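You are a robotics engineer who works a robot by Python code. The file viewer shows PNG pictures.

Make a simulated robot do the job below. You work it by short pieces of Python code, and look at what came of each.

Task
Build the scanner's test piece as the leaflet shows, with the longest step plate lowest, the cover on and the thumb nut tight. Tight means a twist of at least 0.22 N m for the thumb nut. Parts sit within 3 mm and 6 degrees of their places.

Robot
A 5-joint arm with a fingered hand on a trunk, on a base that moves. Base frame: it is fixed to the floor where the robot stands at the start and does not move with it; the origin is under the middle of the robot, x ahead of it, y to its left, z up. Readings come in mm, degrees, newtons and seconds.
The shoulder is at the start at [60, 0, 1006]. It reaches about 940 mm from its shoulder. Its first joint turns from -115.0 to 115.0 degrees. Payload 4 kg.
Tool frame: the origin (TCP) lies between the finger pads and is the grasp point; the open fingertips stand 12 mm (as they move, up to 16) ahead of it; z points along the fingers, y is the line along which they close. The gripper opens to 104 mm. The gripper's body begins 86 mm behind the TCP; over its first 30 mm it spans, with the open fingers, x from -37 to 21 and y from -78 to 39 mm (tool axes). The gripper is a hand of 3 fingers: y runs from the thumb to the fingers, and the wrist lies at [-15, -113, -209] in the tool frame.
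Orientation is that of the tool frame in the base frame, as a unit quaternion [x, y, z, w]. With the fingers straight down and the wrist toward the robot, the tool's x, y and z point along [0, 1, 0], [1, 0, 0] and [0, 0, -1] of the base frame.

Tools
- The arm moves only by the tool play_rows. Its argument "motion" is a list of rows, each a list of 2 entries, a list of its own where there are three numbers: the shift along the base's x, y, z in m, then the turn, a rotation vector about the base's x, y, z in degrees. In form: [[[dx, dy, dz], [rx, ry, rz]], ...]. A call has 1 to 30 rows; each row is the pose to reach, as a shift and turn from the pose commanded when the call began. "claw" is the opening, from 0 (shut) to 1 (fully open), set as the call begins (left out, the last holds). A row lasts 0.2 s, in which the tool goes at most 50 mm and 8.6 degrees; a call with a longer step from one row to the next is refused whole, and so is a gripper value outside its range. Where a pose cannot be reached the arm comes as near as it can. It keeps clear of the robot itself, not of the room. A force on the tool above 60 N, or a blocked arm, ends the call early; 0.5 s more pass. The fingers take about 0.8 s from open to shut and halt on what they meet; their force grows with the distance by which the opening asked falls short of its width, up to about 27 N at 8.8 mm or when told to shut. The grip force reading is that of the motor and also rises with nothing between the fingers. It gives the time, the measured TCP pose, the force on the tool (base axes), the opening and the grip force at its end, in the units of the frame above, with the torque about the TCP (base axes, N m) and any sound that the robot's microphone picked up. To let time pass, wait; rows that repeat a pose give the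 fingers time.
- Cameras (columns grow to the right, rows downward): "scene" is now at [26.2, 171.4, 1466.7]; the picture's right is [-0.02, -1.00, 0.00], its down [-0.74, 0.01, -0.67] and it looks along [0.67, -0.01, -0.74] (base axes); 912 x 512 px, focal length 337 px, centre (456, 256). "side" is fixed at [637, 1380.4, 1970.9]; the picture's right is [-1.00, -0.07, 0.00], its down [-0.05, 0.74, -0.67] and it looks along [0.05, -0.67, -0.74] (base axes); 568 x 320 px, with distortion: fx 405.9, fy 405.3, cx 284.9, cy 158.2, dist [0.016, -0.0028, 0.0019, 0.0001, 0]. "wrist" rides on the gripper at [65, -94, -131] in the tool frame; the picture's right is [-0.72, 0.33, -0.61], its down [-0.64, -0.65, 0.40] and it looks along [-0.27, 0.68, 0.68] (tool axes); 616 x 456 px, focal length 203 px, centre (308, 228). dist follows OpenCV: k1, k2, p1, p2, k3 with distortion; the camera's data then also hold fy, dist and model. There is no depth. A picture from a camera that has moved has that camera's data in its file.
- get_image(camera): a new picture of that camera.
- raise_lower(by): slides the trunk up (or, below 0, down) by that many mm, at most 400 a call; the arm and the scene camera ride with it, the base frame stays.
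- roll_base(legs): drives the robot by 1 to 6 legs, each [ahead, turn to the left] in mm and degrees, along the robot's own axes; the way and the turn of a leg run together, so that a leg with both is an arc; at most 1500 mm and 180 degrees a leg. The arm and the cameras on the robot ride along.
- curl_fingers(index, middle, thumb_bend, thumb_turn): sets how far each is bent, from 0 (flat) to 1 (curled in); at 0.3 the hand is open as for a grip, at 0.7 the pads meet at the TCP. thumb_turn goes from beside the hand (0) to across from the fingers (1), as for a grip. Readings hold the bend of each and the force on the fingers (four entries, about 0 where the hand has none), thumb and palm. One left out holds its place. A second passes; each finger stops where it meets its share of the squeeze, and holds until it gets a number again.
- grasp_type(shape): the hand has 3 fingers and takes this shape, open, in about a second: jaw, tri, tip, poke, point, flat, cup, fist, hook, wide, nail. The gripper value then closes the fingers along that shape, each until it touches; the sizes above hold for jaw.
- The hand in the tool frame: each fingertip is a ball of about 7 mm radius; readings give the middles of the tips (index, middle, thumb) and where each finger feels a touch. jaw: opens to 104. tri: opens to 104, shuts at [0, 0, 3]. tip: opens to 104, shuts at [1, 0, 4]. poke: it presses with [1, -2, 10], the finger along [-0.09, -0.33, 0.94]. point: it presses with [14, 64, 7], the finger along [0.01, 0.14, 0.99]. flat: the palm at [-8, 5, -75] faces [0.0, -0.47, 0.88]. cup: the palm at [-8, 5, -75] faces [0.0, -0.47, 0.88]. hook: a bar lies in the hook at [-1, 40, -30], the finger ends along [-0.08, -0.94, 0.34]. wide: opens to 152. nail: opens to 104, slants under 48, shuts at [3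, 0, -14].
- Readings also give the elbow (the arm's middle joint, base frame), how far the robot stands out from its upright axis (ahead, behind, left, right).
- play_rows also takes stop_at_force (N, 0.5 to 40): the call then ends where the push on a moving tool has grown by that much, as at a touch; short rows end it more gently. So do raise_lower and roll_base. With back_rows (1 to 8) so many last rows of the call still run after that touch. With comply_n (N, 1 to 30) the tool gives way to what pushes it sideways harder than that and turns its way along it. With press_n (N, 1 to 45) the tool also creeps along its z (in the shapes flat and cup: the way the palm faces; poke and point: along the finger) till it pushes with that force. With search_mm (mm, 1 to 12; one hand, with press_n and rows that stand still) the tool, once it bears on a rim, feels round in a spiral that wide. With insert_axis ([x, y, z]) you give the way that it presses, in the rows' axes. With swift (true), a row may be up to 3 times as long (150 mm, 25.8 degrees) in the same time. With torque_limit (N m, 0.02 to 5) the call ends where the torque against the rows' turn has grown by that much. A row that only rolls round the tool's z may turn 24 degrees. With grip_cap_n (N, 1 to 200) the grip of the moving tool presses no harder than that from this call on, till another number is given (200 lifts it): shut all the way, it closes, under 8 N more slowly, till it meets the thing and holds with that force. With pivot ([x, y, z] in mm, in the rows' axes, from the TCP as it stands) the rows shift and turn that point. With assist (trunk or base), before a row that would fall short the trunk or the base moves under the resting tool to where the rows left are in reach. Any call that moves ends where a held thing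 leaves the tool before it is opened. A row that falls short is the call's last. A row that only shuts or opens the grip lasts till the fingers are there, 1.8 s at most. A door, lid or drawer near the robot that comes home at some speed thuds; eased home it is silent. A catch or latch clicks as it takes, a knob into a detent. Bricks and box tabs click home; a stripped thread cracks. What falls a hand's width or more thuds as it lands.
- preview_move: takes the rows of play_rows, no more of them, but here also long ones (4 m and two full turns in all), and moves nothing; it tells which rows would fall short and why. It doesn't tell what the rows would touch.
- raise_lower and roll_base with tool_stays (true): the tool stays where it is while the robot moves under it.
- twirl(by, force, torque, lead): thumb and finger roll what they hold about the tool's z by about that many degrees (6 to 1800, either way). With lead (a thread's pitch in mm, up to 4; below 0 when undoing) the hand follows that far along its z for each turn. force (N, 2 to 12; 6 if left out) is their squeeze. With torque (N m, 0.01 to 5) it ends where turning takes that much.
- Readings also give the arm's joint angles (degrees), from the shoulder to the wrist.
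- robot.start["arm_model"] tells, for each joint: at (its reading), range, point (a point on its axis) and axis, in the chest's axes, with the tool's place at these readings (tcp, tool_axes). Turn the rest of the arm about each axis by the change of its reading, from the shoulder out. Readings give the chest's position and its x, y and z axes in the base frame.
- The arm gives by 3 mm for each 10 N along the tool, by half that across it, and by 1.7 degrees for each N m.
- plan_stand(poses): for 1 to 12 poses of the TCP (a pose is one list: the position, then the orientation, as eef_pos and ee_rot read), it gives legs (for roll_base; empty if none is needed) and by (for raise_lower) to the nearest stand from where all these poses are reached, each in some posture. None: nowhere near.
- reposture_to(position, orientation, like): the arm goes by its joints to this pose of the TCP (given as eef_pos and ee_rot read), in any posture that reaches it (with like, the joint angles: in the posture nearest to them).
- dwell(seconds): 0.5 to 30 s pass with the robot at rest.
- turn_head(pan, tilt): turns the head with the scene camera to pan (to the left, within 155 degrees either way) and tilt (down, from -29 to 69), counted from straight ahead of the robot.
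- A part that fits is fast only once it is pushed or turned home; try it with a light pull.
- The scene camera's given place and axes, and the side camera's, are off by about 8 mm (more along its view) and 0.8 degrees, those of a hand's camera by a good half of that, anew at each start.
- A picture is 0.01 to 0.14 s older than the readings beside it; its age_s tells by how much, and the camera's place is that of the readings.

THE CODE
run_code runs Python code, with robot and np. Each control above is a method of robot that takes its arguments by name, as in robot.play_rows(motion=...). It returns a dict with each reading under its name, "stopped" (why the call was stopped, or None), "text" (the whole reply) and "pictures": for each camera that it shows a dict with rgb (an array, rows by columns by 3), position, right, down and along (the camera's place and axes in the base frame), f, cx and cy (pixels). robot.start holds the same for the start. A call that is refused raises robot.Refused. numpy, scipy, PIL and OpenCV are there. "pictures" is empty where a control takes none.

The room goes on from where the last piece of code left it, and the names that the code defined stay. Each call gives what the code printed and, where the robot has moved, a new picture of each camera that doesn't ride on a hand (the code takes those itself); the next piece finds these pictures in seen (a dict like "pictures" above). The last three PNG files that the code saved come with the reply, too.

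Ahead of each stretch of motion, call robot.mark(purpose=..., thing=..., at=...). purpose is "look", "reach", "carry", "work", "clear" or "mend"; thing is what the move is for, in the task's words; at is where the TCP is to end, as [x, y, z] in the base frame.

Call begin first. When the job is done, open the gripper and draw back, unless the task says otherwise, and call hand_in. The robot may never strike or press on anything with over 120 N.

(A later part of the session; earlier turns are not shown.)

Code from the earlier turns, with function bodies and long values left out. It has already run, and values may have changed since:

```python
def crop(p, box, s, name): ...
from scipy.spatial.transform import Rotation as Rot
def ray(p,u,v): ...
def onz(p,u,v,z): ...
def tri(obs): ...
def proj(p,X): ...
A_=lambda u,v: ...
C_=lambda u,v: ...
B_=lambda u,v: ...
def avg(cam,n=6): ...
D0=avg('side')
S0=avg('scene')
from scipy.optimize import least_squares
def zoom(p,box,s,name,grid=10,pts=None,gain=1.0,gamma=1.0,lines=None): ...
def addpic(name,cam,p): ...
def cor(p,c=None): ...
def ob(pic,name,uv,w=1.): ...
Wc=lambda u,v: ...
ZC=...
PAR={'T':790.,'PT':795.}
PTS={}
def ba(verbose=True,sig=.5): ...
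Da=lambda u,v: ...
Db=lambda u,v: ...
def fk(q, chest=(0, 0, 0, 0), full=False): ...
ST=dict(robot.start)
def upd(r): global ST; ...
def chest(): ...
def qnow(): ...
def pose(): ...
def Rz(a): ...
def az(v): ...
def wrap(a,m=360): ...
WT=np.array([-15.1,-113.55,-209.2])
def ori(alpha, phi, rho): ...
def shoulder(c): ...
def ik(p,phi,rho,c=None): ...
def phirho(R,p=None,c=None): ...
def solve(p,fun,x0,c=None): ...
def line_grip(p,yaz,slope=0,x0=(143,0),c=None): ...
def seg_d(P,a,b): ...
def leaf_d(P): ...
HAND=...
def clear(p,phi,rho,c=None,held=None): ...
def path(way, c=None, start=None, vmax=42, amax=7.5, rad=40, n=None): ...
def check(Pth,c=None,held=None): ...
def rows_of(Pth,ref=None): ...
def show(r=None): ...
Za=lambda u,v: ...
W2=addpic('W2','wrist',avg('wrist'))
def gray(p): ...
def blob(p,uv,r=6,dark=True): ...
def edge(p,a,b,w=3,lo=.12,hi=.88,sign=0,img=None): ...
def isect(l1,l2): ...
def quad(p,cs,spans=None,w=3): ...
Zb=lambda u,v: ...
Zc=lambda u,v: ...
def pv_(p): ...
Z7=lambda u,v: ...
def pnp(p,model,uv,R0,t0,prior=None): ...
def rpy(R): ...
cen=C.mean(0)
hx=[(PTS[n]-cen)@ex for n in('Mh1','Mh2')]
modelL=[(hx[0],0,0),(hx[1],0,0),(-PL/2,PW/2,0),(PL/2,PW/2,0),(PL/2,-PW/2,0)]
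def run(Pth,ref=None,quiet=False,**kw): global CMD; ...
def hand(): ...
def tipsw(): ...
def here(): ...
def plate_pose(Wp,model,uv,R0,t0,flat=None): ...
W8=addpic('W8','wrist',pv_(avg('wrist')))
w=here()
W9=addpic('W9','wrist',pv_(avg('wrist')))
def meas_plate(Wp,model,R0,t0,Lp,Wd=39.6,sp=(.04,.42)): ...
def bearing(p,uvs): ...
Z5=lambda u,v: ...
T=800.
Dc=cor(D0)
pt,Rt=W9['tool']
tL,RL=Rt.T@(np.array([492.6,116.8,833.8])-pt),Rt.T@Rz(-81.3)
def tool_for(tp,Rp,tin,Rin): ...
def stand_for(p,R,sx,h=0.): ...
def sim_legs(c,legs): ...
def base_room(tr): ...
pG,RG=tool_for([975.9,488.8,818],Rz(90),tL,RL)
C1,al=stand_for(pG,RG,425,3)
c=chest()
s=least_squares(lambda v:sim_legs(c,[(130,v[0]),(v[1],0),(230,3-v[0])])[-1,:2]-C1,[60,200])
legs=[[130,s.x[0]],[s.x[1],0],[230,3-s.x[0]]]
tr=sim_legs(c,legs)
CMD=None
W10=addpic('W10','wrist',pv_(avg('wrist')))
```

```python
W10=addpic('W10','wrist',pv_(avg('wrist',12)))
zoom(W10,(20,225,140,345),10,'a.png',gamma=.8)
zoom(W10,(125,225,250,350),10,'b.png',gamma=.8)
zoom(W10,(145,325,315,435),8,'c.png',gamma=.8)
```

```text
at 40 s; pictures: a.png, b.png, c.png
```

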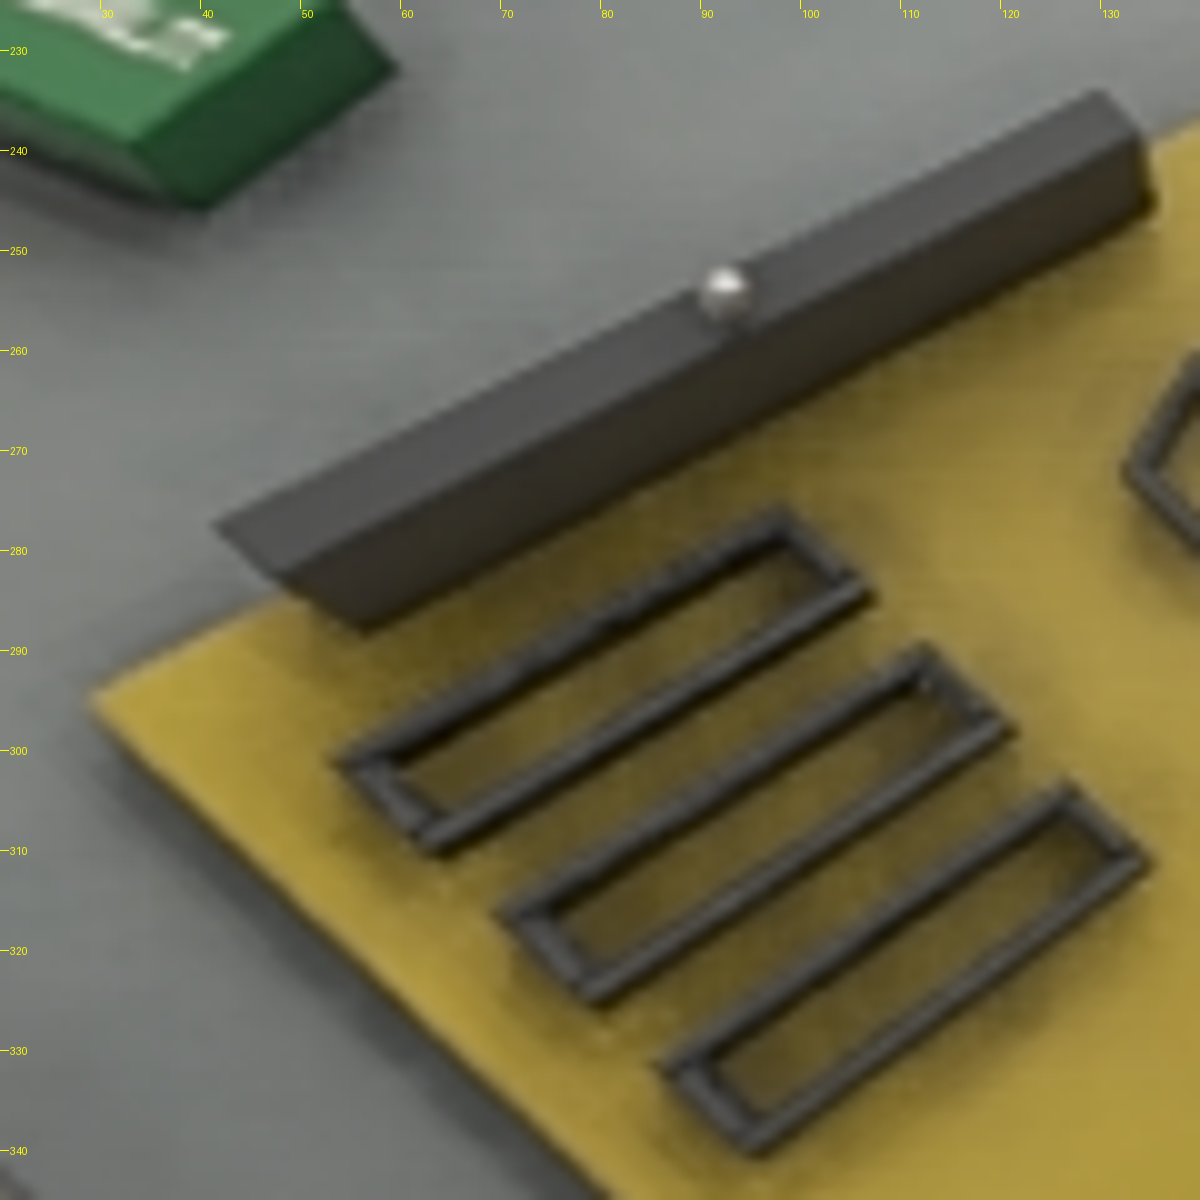

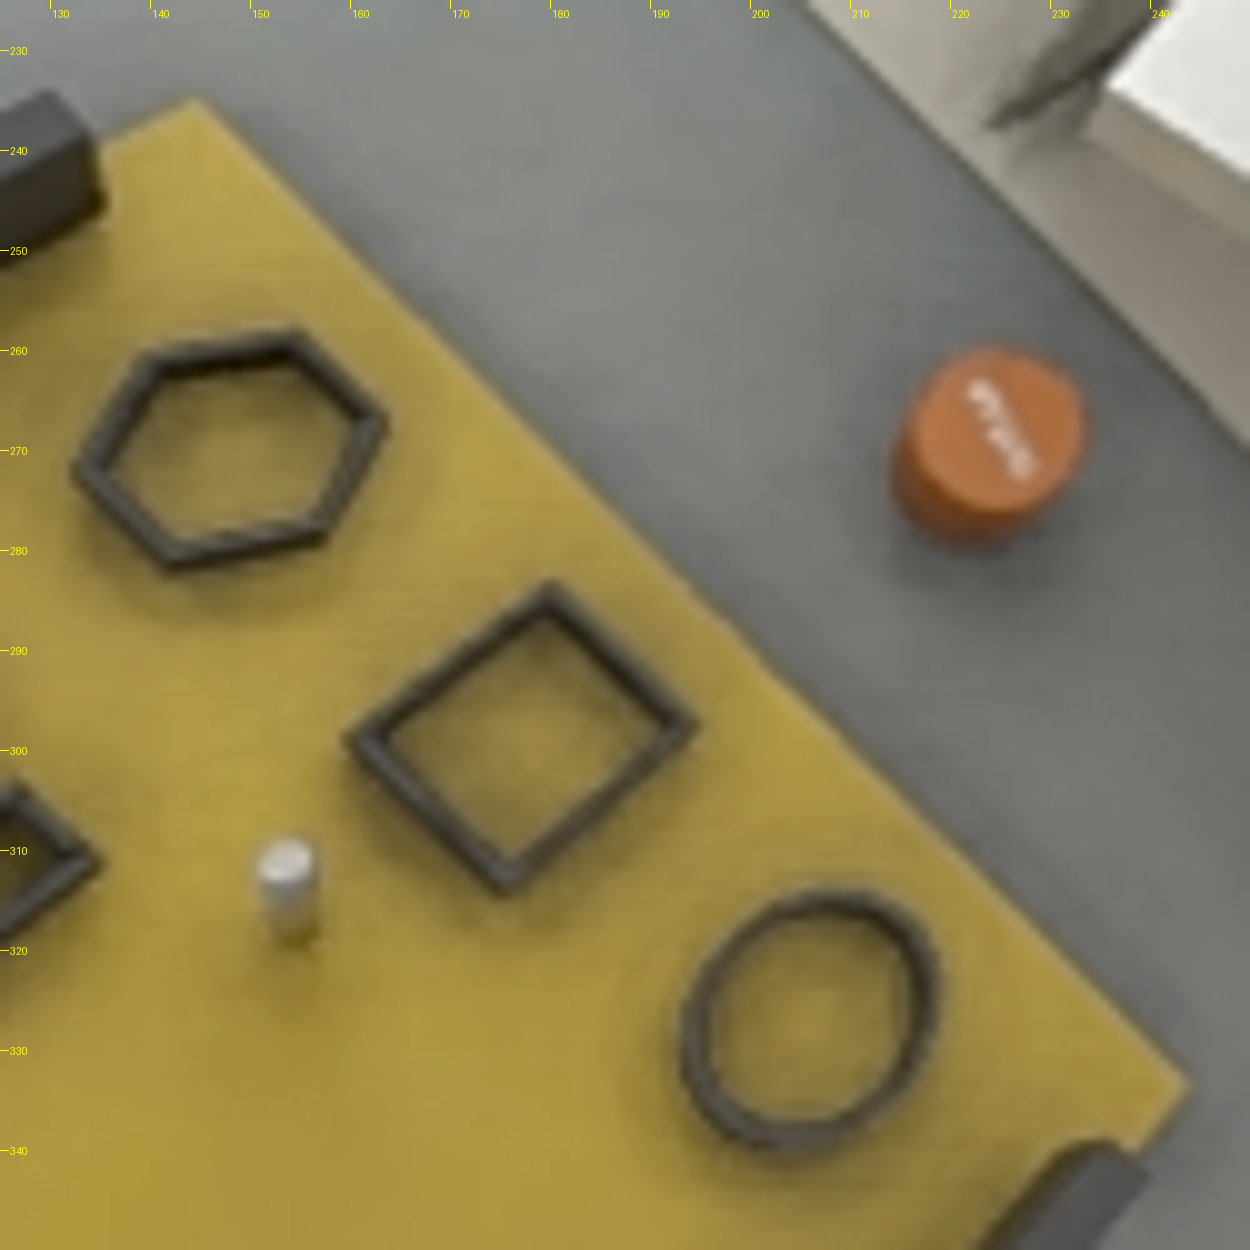

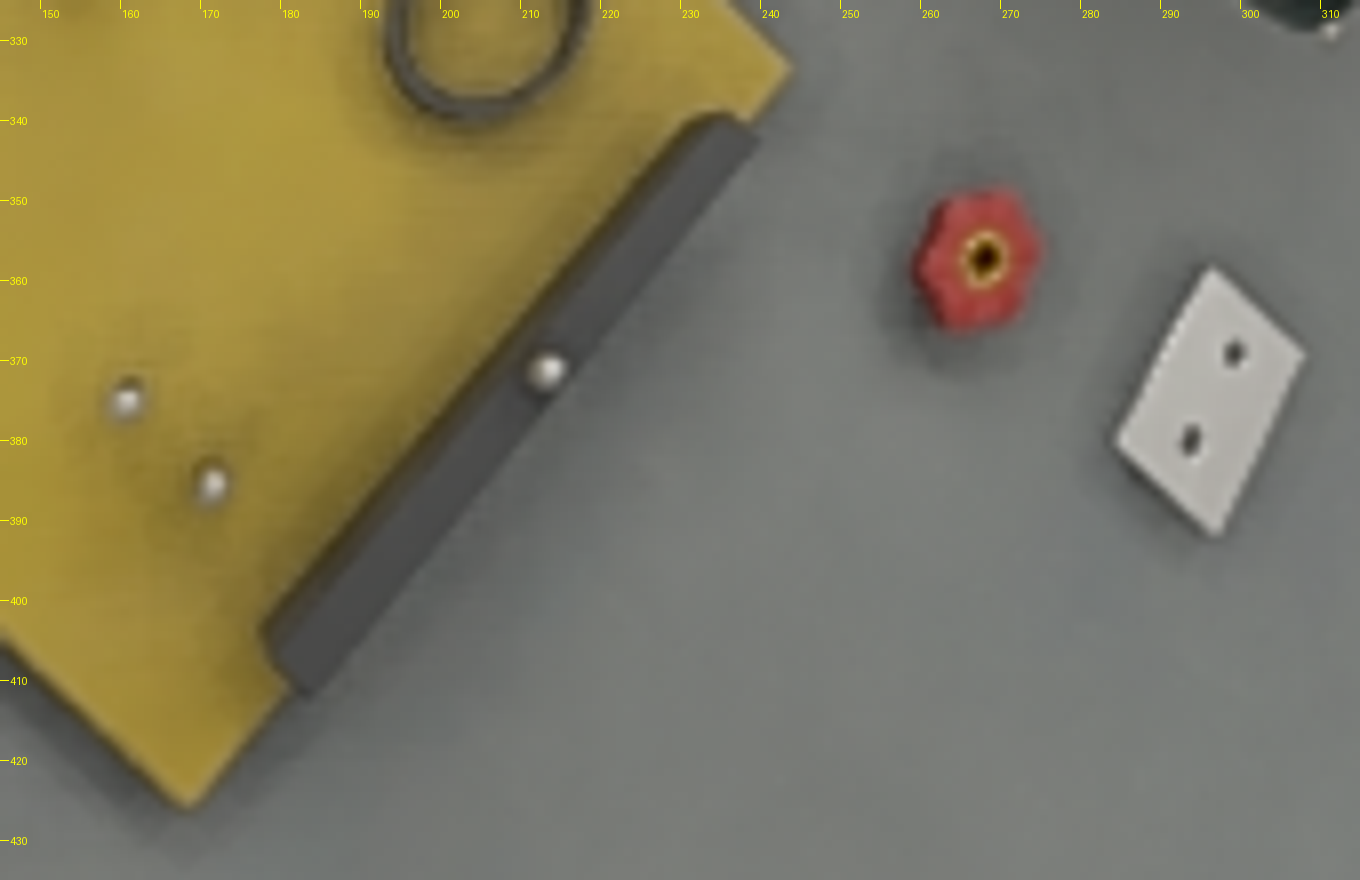

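```python
S3=addpic('S3','scene',avg('scene',12))
zoom(S3,(390,300,545,385),9,'a.png',gamma=.8)
zoom(S3,(350,368,560,480),7,'b.png',gamma=.8)
zoom(W10,(0,60,200,250),6.5,'c.png',gamma=.8)
```

```text
at 40 s; pictures: a.png, b.png, c.png
```

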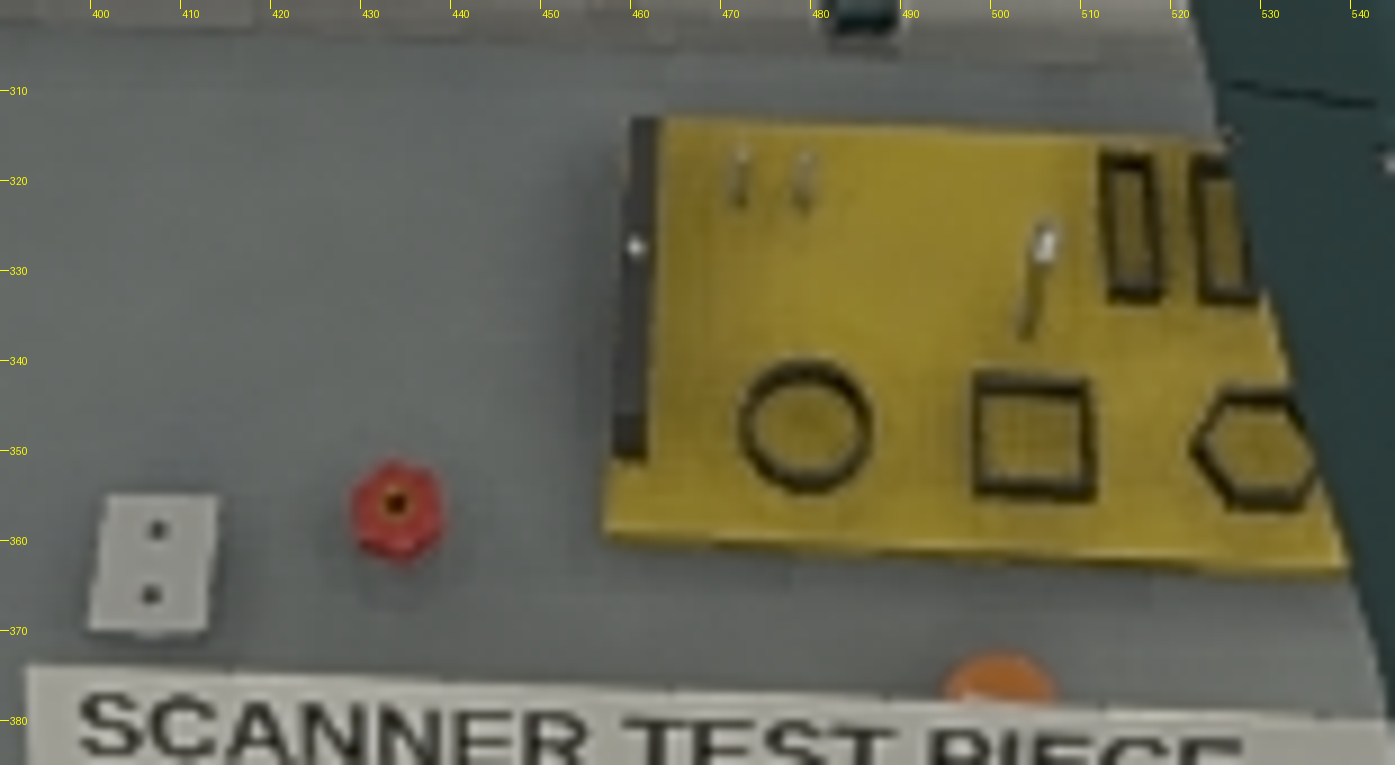

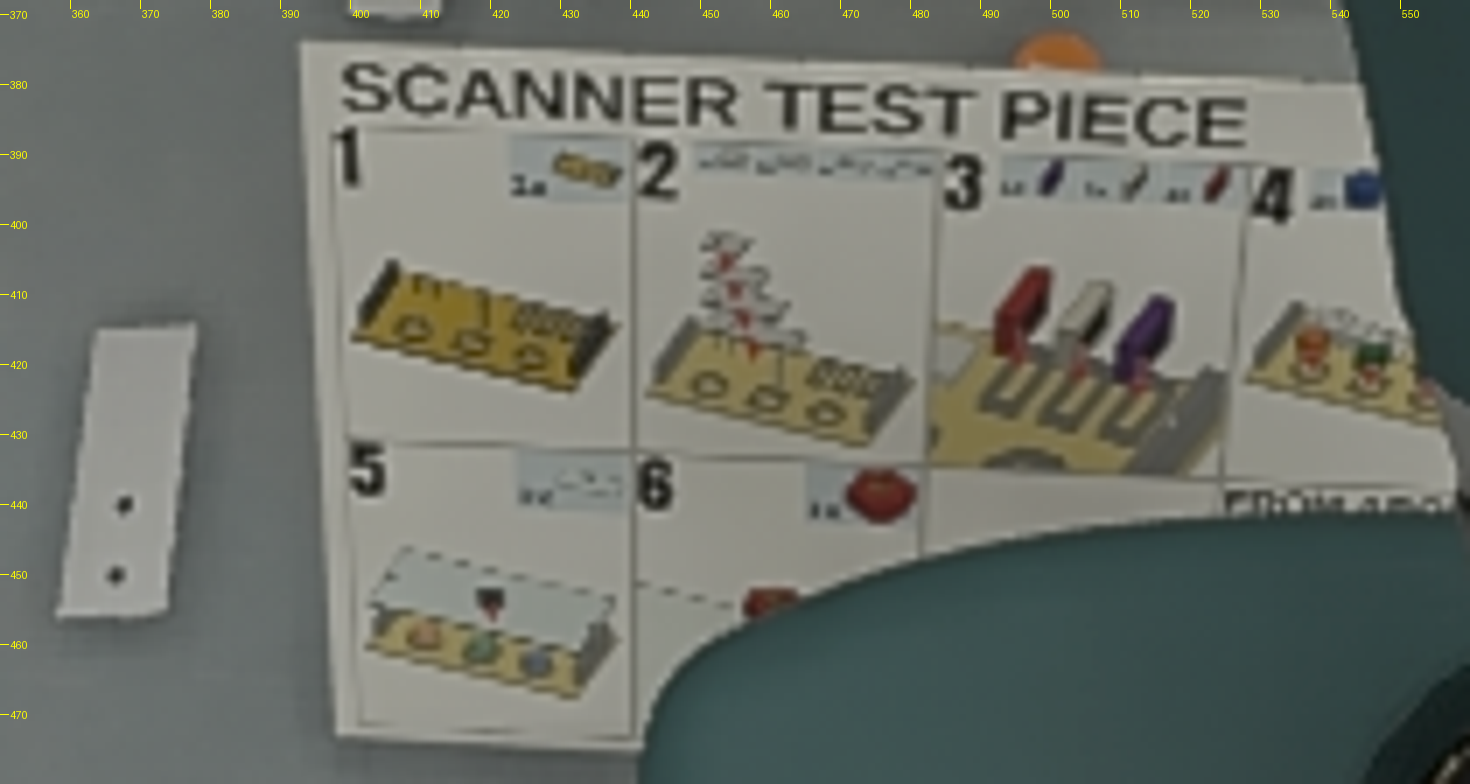

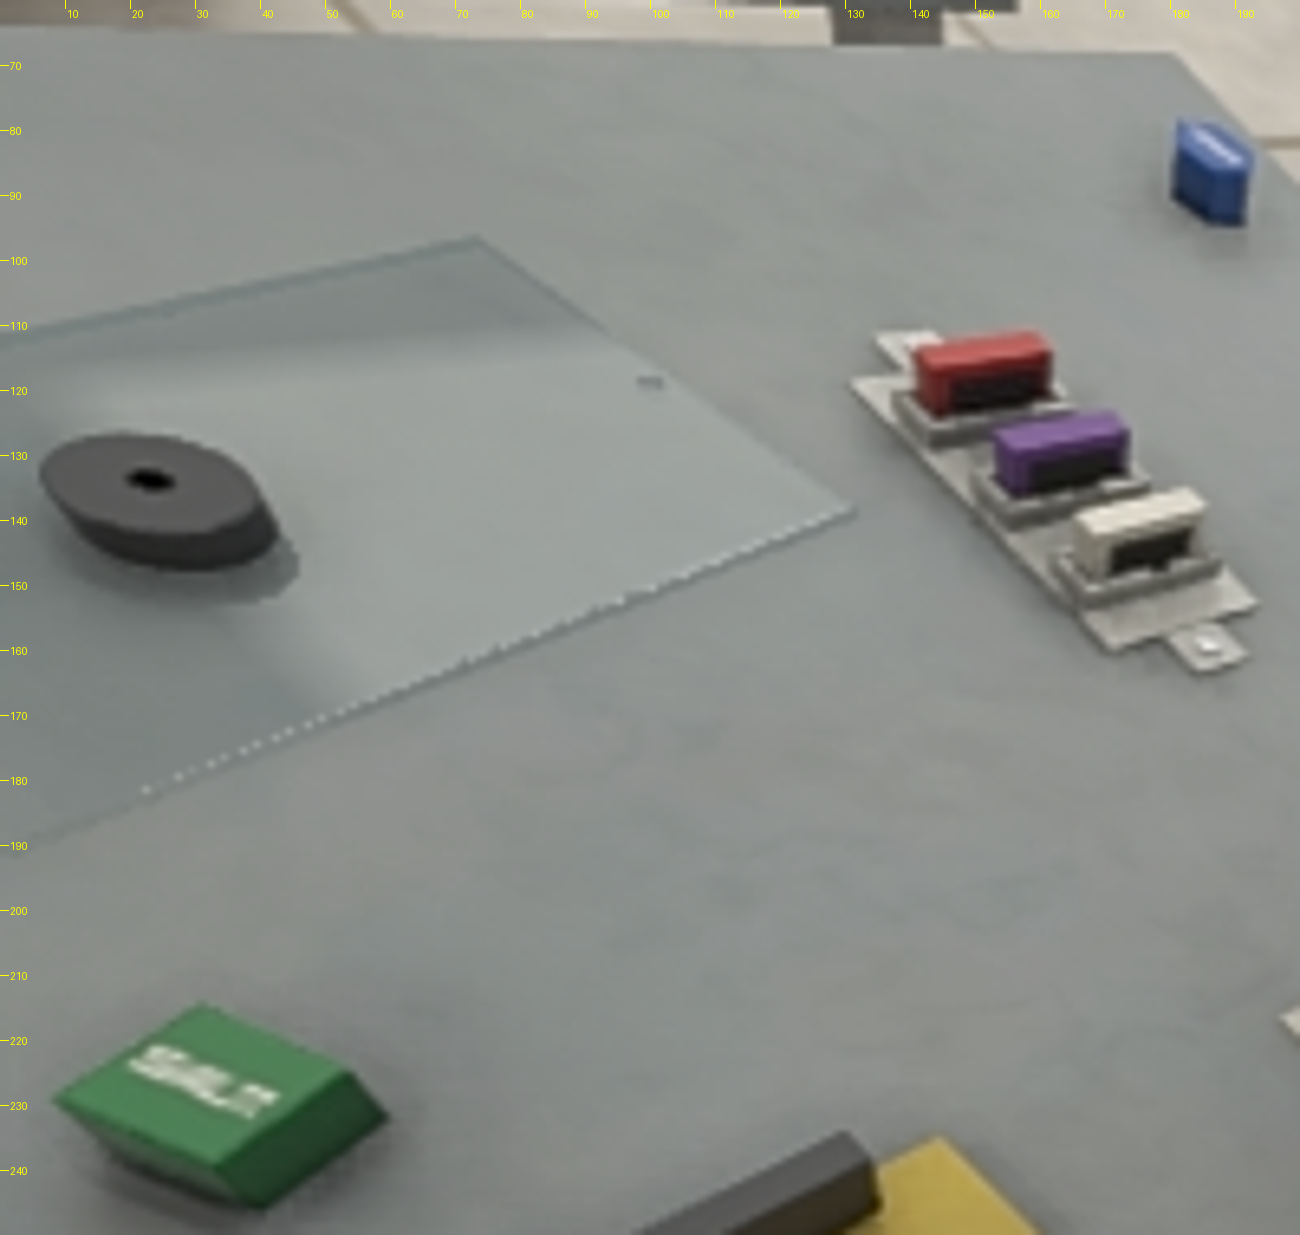

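```python
Wa=lambda u,v:(20+u/10,225+v/10); Wb=lambda u,v:(125+u/10,225+v/10); Wc=lambda u,v:(145+u/8,325+v/8); Wd=lambda u,v:(u/6.5,60+v/6.5)
Sa=lambda u,v:(390+u/9,300+v/9); Sb=lambda u,v:(350+u/7,368+v/7)
yel=W10['rgb'][...,0].astype(float)-W10['rgb'][...,2]
cs=[Wa(86,703),Wb(196,96),Wb(1192,1083),Wc(188,812)]
l0=edge(W10,cs[0],cs[1],2.5,.03,.17,img=yel); l0b=edge(W10,cs[0],cs[1],2.5,.93,.98,img=yel); 
for n,uv in [('base BR',cs[0]),('base FR',cs[1]),('base FL',cs[2]),('base BL',cs[3]),('wpinR',Wa(726,288)),('wpinL',Wc(548,370)),('pin2',Wc(127,401)),('pin1',Wc(212,484)),('stud',Wb(286,861)),('orange',Wb(998,428)),('nut',Wc(985,257)),
  ('P4h1',Wc(1191,440)),('P4h2',Wc(1234,352)),('circle',Wb(811,1022)),('square',Wb(524,734)),('hex',Wb(230,448)),('knob',Wd(150,480)),('green top',Wd(205,1085)),('blue top',Wd(1216,146)),('table FR',Wd(1172,54)),('covFL',Wd(858,512)),('covFR',Wd(478,236)),('rackBR',Wd(849,380)),('rackFL',Wd(1260,603)),
  ('wallR FO',Wa(1102,86)),('wallR BO',Wa(211,526)),('wallL FO',Wc(762,140)),('wallL BO',Wc(306,700))]: ob('W10',n,uv)
ob('W10','leaf TR',(473/2,264/2),.5)
for n,uv in [('base FL',Sa(603,528)),('wpinL',Sa(636,245)),('pin1',Sa(741,155)),('pin2',Sa(808,159)),('stud',Sa(1047,232)),('nut',Sa(396,503)),('P4h1',Sa(157,529)),('P4h2',Sa(151,595)),('circle',Sa(806,425)),('square',Sa(1034,434)),('hex',Sa(1258,445)),
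  ('leaf TL',Sa(25,665)),('leaf BL',Sb(336,736)),('2nd hole1',Sb(116,575)),('2nd hole2',Sb(124,504)),('wallL BO',Sa(631,116)),('wallL FO',Sa(613,415))]: ob('S3',n,uv)
for n,uv in [('base BL',Da(61,744)),('base FL',Da(457,762)),('base BR',Da(197,246)),('circle',Da(383,620)),('square',Da(411,480)),('hex',Da(438,351)),('orange',Da(632,503)),('nut',Da(417,899)),('P4h1',Da(408,1100)),('P4h2',Da(468,1103)),
  ('stud',Da(296,381)),('wpinL',Da(244,676)),('wpinR',Da(357,202)),('pin2',Da(165,575)),('pin1',Da(153,618)),('wallR FO',Da(481,201)),('wallR BO',Da(232,192)),('wallL FO',Da(389,692)),('wallL BO',Da(104,682))]: ob('D0',n,uv,.7)
for n in ('P4h1','P4h2'): ZC[n]=('PT',0,.3)
PAR['BT']=810.; PAR['WT']=850.
for n in ('base BR','base FR','base FL','base BL'): ZC[n]=('BT',0,.3)
for n in ('wallR FO','wallR BO','wallL FO','wallL BO'): ZC[n]=('WT',0,.3)
ba()
```

```text
rms 0.20310956127798652 {'scene': array([-3.33, -1.19, -8.65, -0.53, -0.65,  0.17]), 'side': array([ 3.28,  2.02,  3.28,  0.42, -0.03,  0.3 ]), 'wrist': array([-1.96,  0.48, -9.85, -0.12,  0.35, -0.3 ])} {'T': np.float64(800.1), 'PT': np.float64(808.3), 'BT': np.float64(813.2), 'WT': np.float64(854.3)}
2nd hole1 [576.46 813.94 808.26]
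2nd hole2 [600.51 816.46 808.26]
L hole1 [459.06  90.19 808.29]
L hole2 [454.73 113.69 808.27]
Lc1 [457.23 206.97 808.28]
Lc2 [481.05  81.12 808.29]
Lc3 [441.51  73.62 808.29]
Lc4 [417.98 199.4  808.27]
Mc1 [520.94 175.15 808.24]
Mc2 [511.8   47.76 808.26]
Mc3 [472.24  50.67 808.29]
Mc4 [481.53 177.93 808.26]
Mh1 [492.94  62.12 808.29]
Mh2 [494.72  86.03 808.29]
P4h1 [836.41 741.78 808.24]
P4h2 [812.36 740.85 808.23]
base BL [1010.12  584.18  813.22]
base BR [1007.88  284.95  813.22]
base FL [840.14 584.99 813.25]
base FR [837.47 285.16 813.2 ]
blue top [ 431.78 -100.26  832.74]
circle [880.68 515.38 819.46]
covBL [994.52 101.48 802.09]
covBR [1023.1   -45.44  802.85]
covFL [698.81  42.01 803.42]
covFR [ 729.22 -105.02  803.79]
green top [949.28 192.49 832.54]
hex [879.19 354.87 821.1 ]
knob [860.92  -1.47 821.42]
leaf BL [528.76 721.13 807.55]
leaf BR [528.66 301.37 809.78]
leaf TL [ 680.58  722.35 1065.88]
leaf TR [ 682.37  304.03 1065.13]
nut [842.99 657.43 821.63]
orange [775.71 450.46 830.74]
pin1 [972.78 540.07 847.59]
pin2 [972.38 516.08 847.39]
rackBR [661.17 -17.81 805.69]
rackFL [592.63 131.79 805.48]
rackFR [592.8  -17.34 805.17]
screwR [626.72 -29.52 805.69]
square [879.61 434.63 821.11]
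stud [923.74 434.21 885.43]
table BR [1041.83 -213.54  799.98]
table FR [ 366.59 -208.7   799.86]
th2 [490.35 146.54 825.01]
tip1 [422.19 127.08 881.31]
tip2 [414.95 131.52 823.76]
wallL BO [985.1  581.06 854.26]
wallL FO [865.1  582.58 854.27]
wallR BO [982.74 287.27 854.28]
wallR FO [862.79 287.74 854.28]
wpinL [925.24 576.59 860.55]
wpinR [922.31 291.22 856.63]
at 40 s; pictures: none, as the robot has not moved
```

```python
print('sign corner',tri([(cor(S3),412.5,110.5),(cor(D0),97,51.5)]))
WALL=1060
def clear(p,phi,rho,c=None,held=None):
    c=chest() if c is None else c; q,R,al,ok=ik(p,phi,rho,c); _,_,pts=fk(q,c,True); out={}
    segs=[('upper',pts[1],pts[2],48),('fore',pts[2],pts[3],42)]+[(n,p+R@np.array(a,float),p+R@np.array(b,float),r) for n,a,b,r in HAND]
    if held: segs+=[('held',p+R@np.array(a,float),p+R@np.array(b,float),r) for a,b,r in held]
    for n,a,b,r in segs:
        P=a+np.linspace(0,1,25)[:,None]*(b-a); out[n]=leaf_d(P).min()-r
        out[n+'_wall']=WALL-P[:,0].max()-r
        if n in('cam','wrist','palm','fore'): out[n+'_tab']=P[:,2].min()-r-800
        if n not in('upper',):
            Q=(P-np.array(c[:3]))@Rz(c[3]); d=np.maximum(0,np.maximum(np.array([-200,-135,-215])-Q,Q-np.array([175,215,-85])))
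            out[n+'_chest']=np.linalg.norm(d,axis=1).min()-r
    k=min(out,key=out.get); return round(out[k]),k,ok
LEAF=np.array([[528,800.],[683,1067],[724,800]])
def leaf_d(P):
    Q=P[:,[0,2]]; d=np.min([seg_d(Q,LEAF[i],LEAF[(i+1)%3]) for i in range(3)],0)
    ins=np.ones(len(P),bool)
    for i in range(3):
        e=LEAF[(i+1)%3]-LEAF[i]; ins&=(e[0]*(Q[:,1]-LEAF[i][1])-e[1]*(Q[:,0]-LEAF[i][0]))<0
    d[ins]=0; return np.hypot(d,np.maximum(0,np.maximum(300-P[:,1],P[:,1]-724)))
def place_pose(tp,Rp,tin,Rin,x0,anchor=(0,0,0),wy=3.):
    # tool pose that puts the held part's anchor point at its place, with the turn as near as five joints allow
    goal=np.array(tp)+Rp@np.array(anchor); a=tin+Rin@np.array(anchor)
    def f(v):
        R=ik(v[:3],v[3],v[4])[1]; e=np.degrees(Rot.from_matrix(R@Rin@Rp.T).as_rotvec())
        return np.r_[(v[:3]+R@a-goal)*10,e*[1,1,wy]]
    s=least_squares(f,np.r_[goal,x0]); return s.x,s.fun[3:]/[1,1,wy]
BY=89.5; PIN=(PTS['pin1']+PTS['pin2'])/2
def plate_goal(hxm,ztop): return np.r_[PIN[:2]-hxm*Rz(BY)[:2,0],ztop]
wH,e=place_pose(plate_goal(np.mean(hx),885),Rz(BY),tL,RL,(143,-10)); print(wH,e)
heldL=[((64,0,-10),(-64,0,-10),22)]
Pth=path([(880,515,1090,185,-100),(955,495,960,*wH[3:]),wH],rad=90,amax=7); check(Pth,held=heldL)
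print(Pth[::3]); print([clear(w[:3],*w[3:],held=heldL)[:2] for w in Pth[::3]])
```

```text
sign corner (array([1066.86,  683.45, 1498.34]), [0.7, 0.7])
[972.51 490.96 872.   144.28  11.91] [0.04 0.01 0.  ]
rows 33 all reachable True least room (19, 'fing_wall') at [972.51 490.96 872.   144.28  11.91] end q [ -5.27  71.8   95.98 -23.5   11.91]
[[ 851.63  524.39 1161.31  214.46 -165.56]
 [ 859.38  521.83 1141.84  206.42 -147.66]
 [ 867.4   519.17 1121.68  198.09 -129.12]
 [ 875.51  516.53 1101.81  190.   -110.93]
 [ 885.21  513.67 1081.69  182.63  -92.98]
 [ 896.6   510.57 1061.23  175.99  -75.23]
 [ 908.38  507.43 1040.81  169.59  -57.66]
 [ 920.09  504.31 1020.51  163.23  -40.18]
 [ 931.81  501.18 1000.19  156.87  -22.69]
 [ 943.69  498.02  979.4   150.45   -5.07]
 [ 962.12  493.36  923.81  144.34   11.72]]
[(74, 'fore_wall'), (91, 'fore_wall'), (106, 'fore_wall'), (117, 'fore_wall'), (96, 'held_wall'), (79, 'held_wall'), (69, 'held_wall'), (66, 'held_wall'), (65, 'palm_wall'), (49, 'fing_wall'), (30, 'fing_wall')]
at 40 s; pictures: none, as the robot has not moved
```

```python
robot.mark(purpose='carry',thing='longest step plate',at=[972.5,491,808])
r=run(np.vstack([Pth,Pth[-1:]])); hand()
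W11=addpic('W11','wrist',pv_(avg('wrist',10))); q=cor(W11)
zoom(W11,(190,180,380,350),7,'a.png',gamma=.8,pts=[proj(q,PTS[n]) for n in('pin1','pin2','stud','wpinL','base BL')])
zoom(W11,(0,0,616,456),2,'b.png',grid=50,pts=[proj(q,PTS[n]) for n in('pin1','pin2','stud','wpinL','base BL','wallL FO','wallL BO','base FL','nut','P4h1','circle','square')])
```

```text
t 47.2 p [972.  491.2 874. ] yaz -0.5 slopes x 7.0 y -1.9 q [ -5.3  71.6  96.3 -23.7  11.9] F [-0.1, 0.3, -1.6] w 33.0 g 11.8 stop None 
  off command [-0.51  0.24  2.  ] [ 0.12  0.05 -0.09]
  shape nail bend [0.68, 1.0, 0.47, 1.0] ff [10.1, 0.1, 0.0, 0.0, 10.2, 0.1] tips [[1.7, 23.8, -12.2], [-9.3, -1.6, -59.1], [1.0, -26.0, -15.1]] ['touch: [[0.3, 19.7, -11.1], -, [-1.7, -20.8, -8.9]]']
at 47 s; pictures: scene, side, a.png, b.png
```

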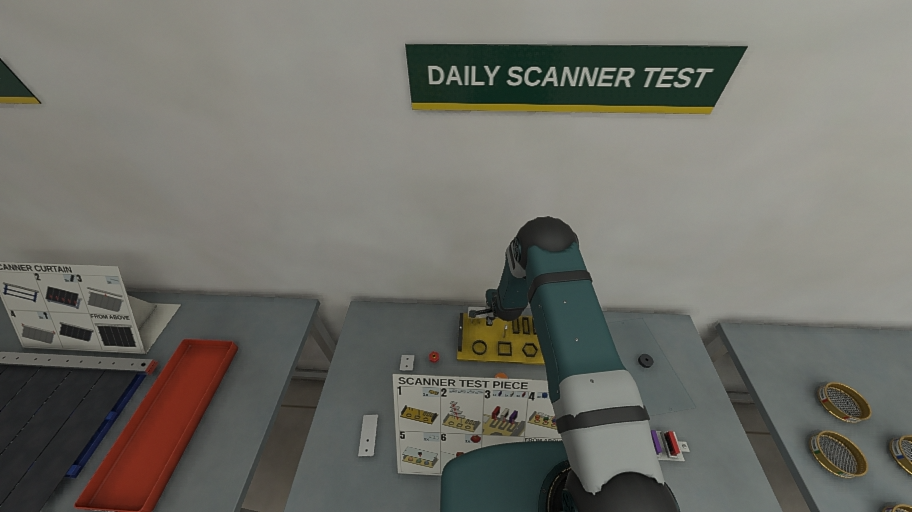

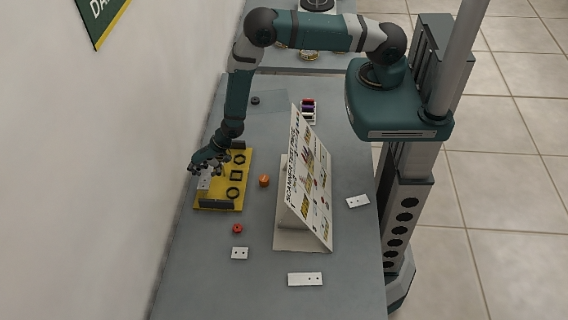

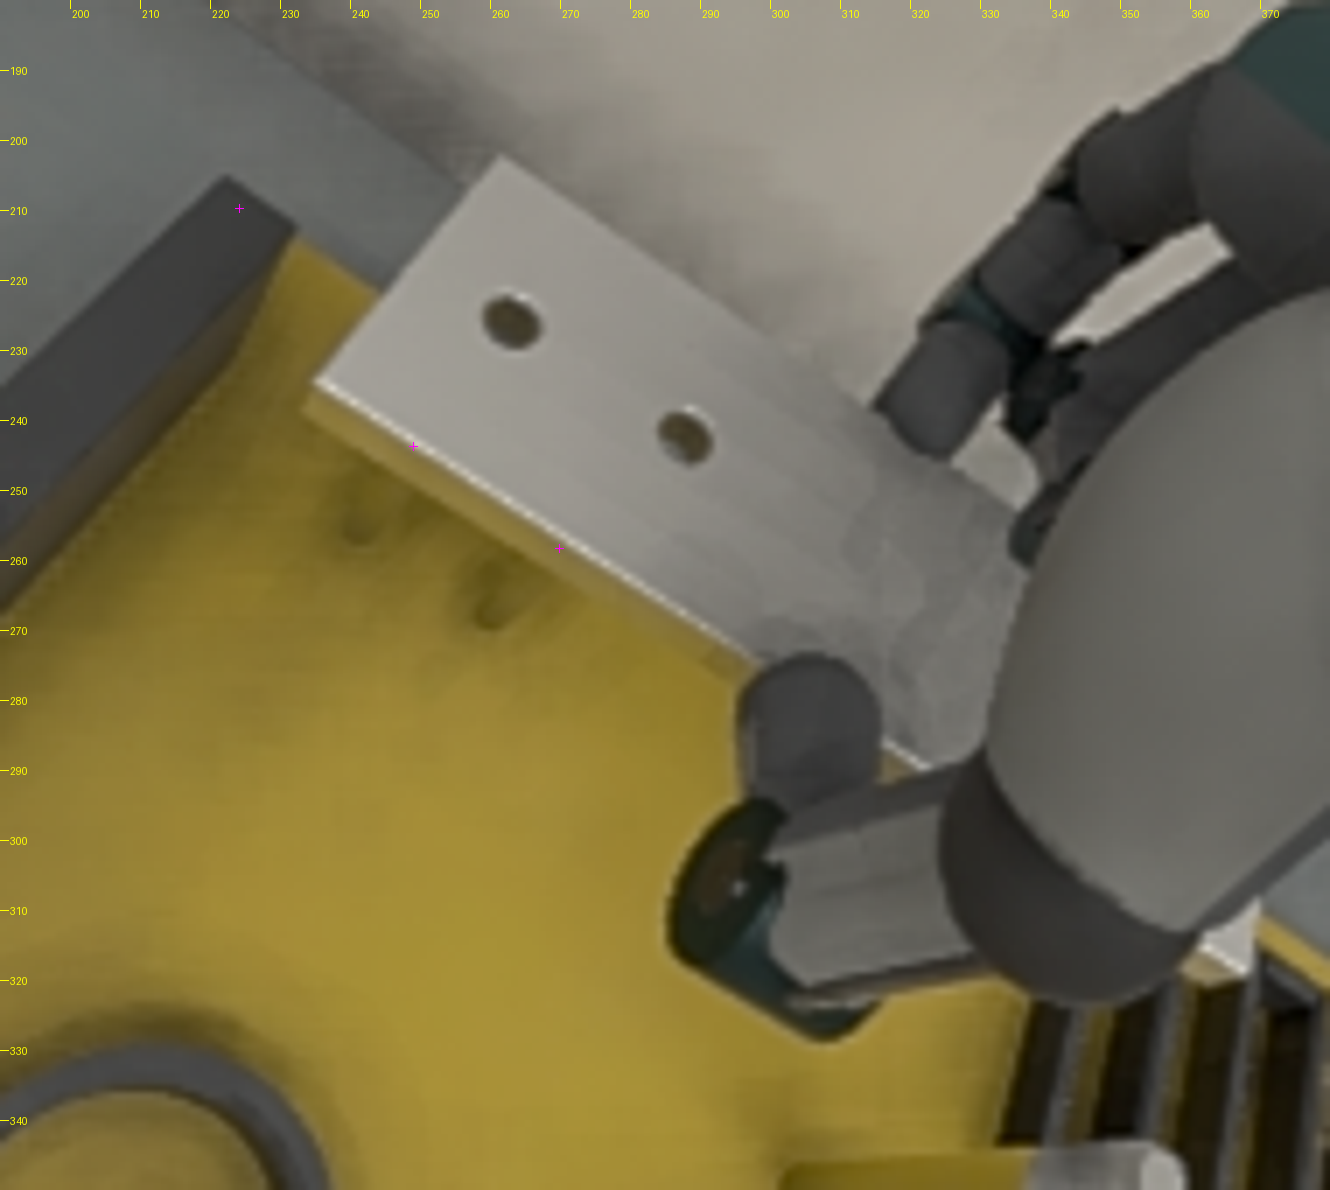

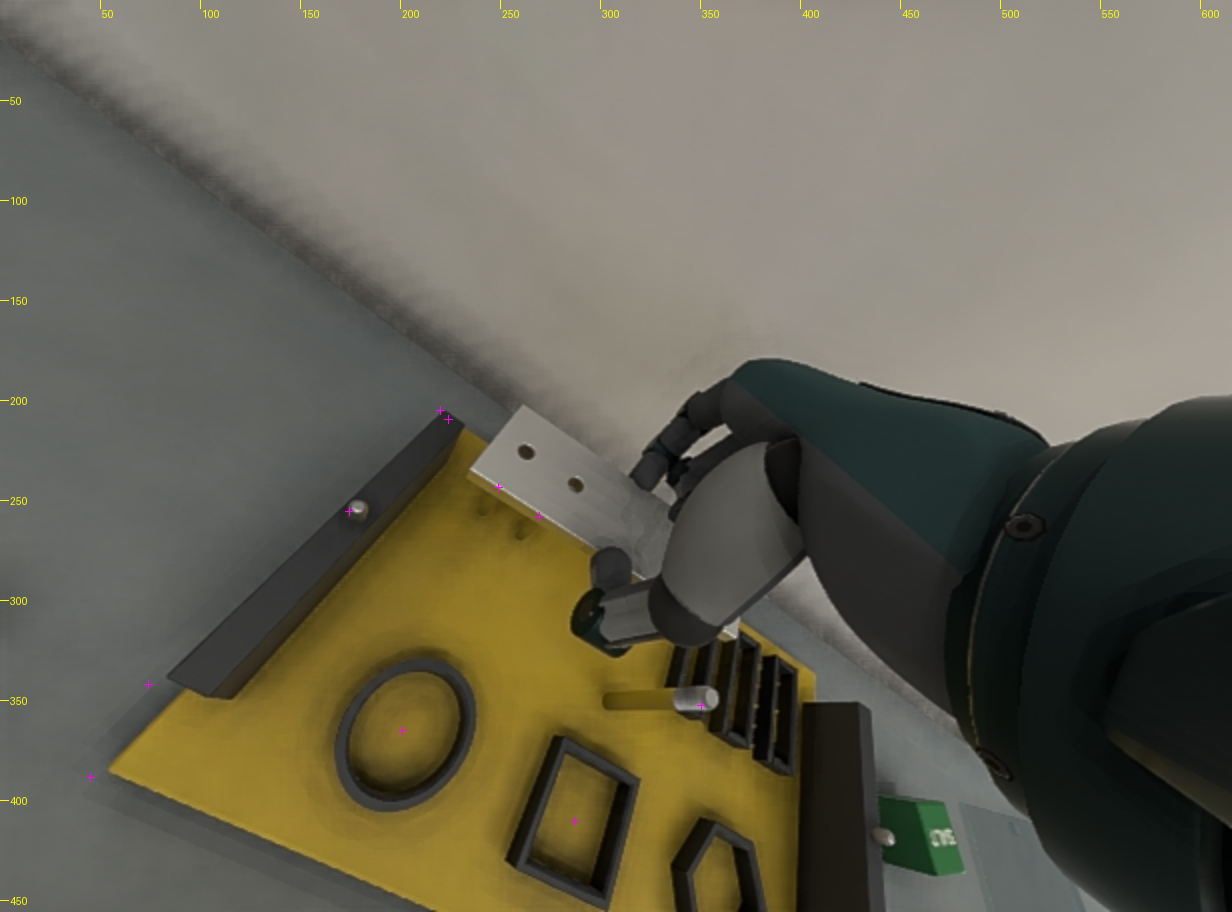

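```python
zoom(W11,(45,195,240,400),6,'a.png',gamma=.7)
zoom(W11,(245,305,490,456),6,'b.png',gamma=.7)
W11b=avg('wrist',24); zoom(W11b,(225,225,295,285),18,'c.png',gamma=1.3,gain=1.6)
```

```text
at 47 s; pictures: a.png, b.png, c.png
```

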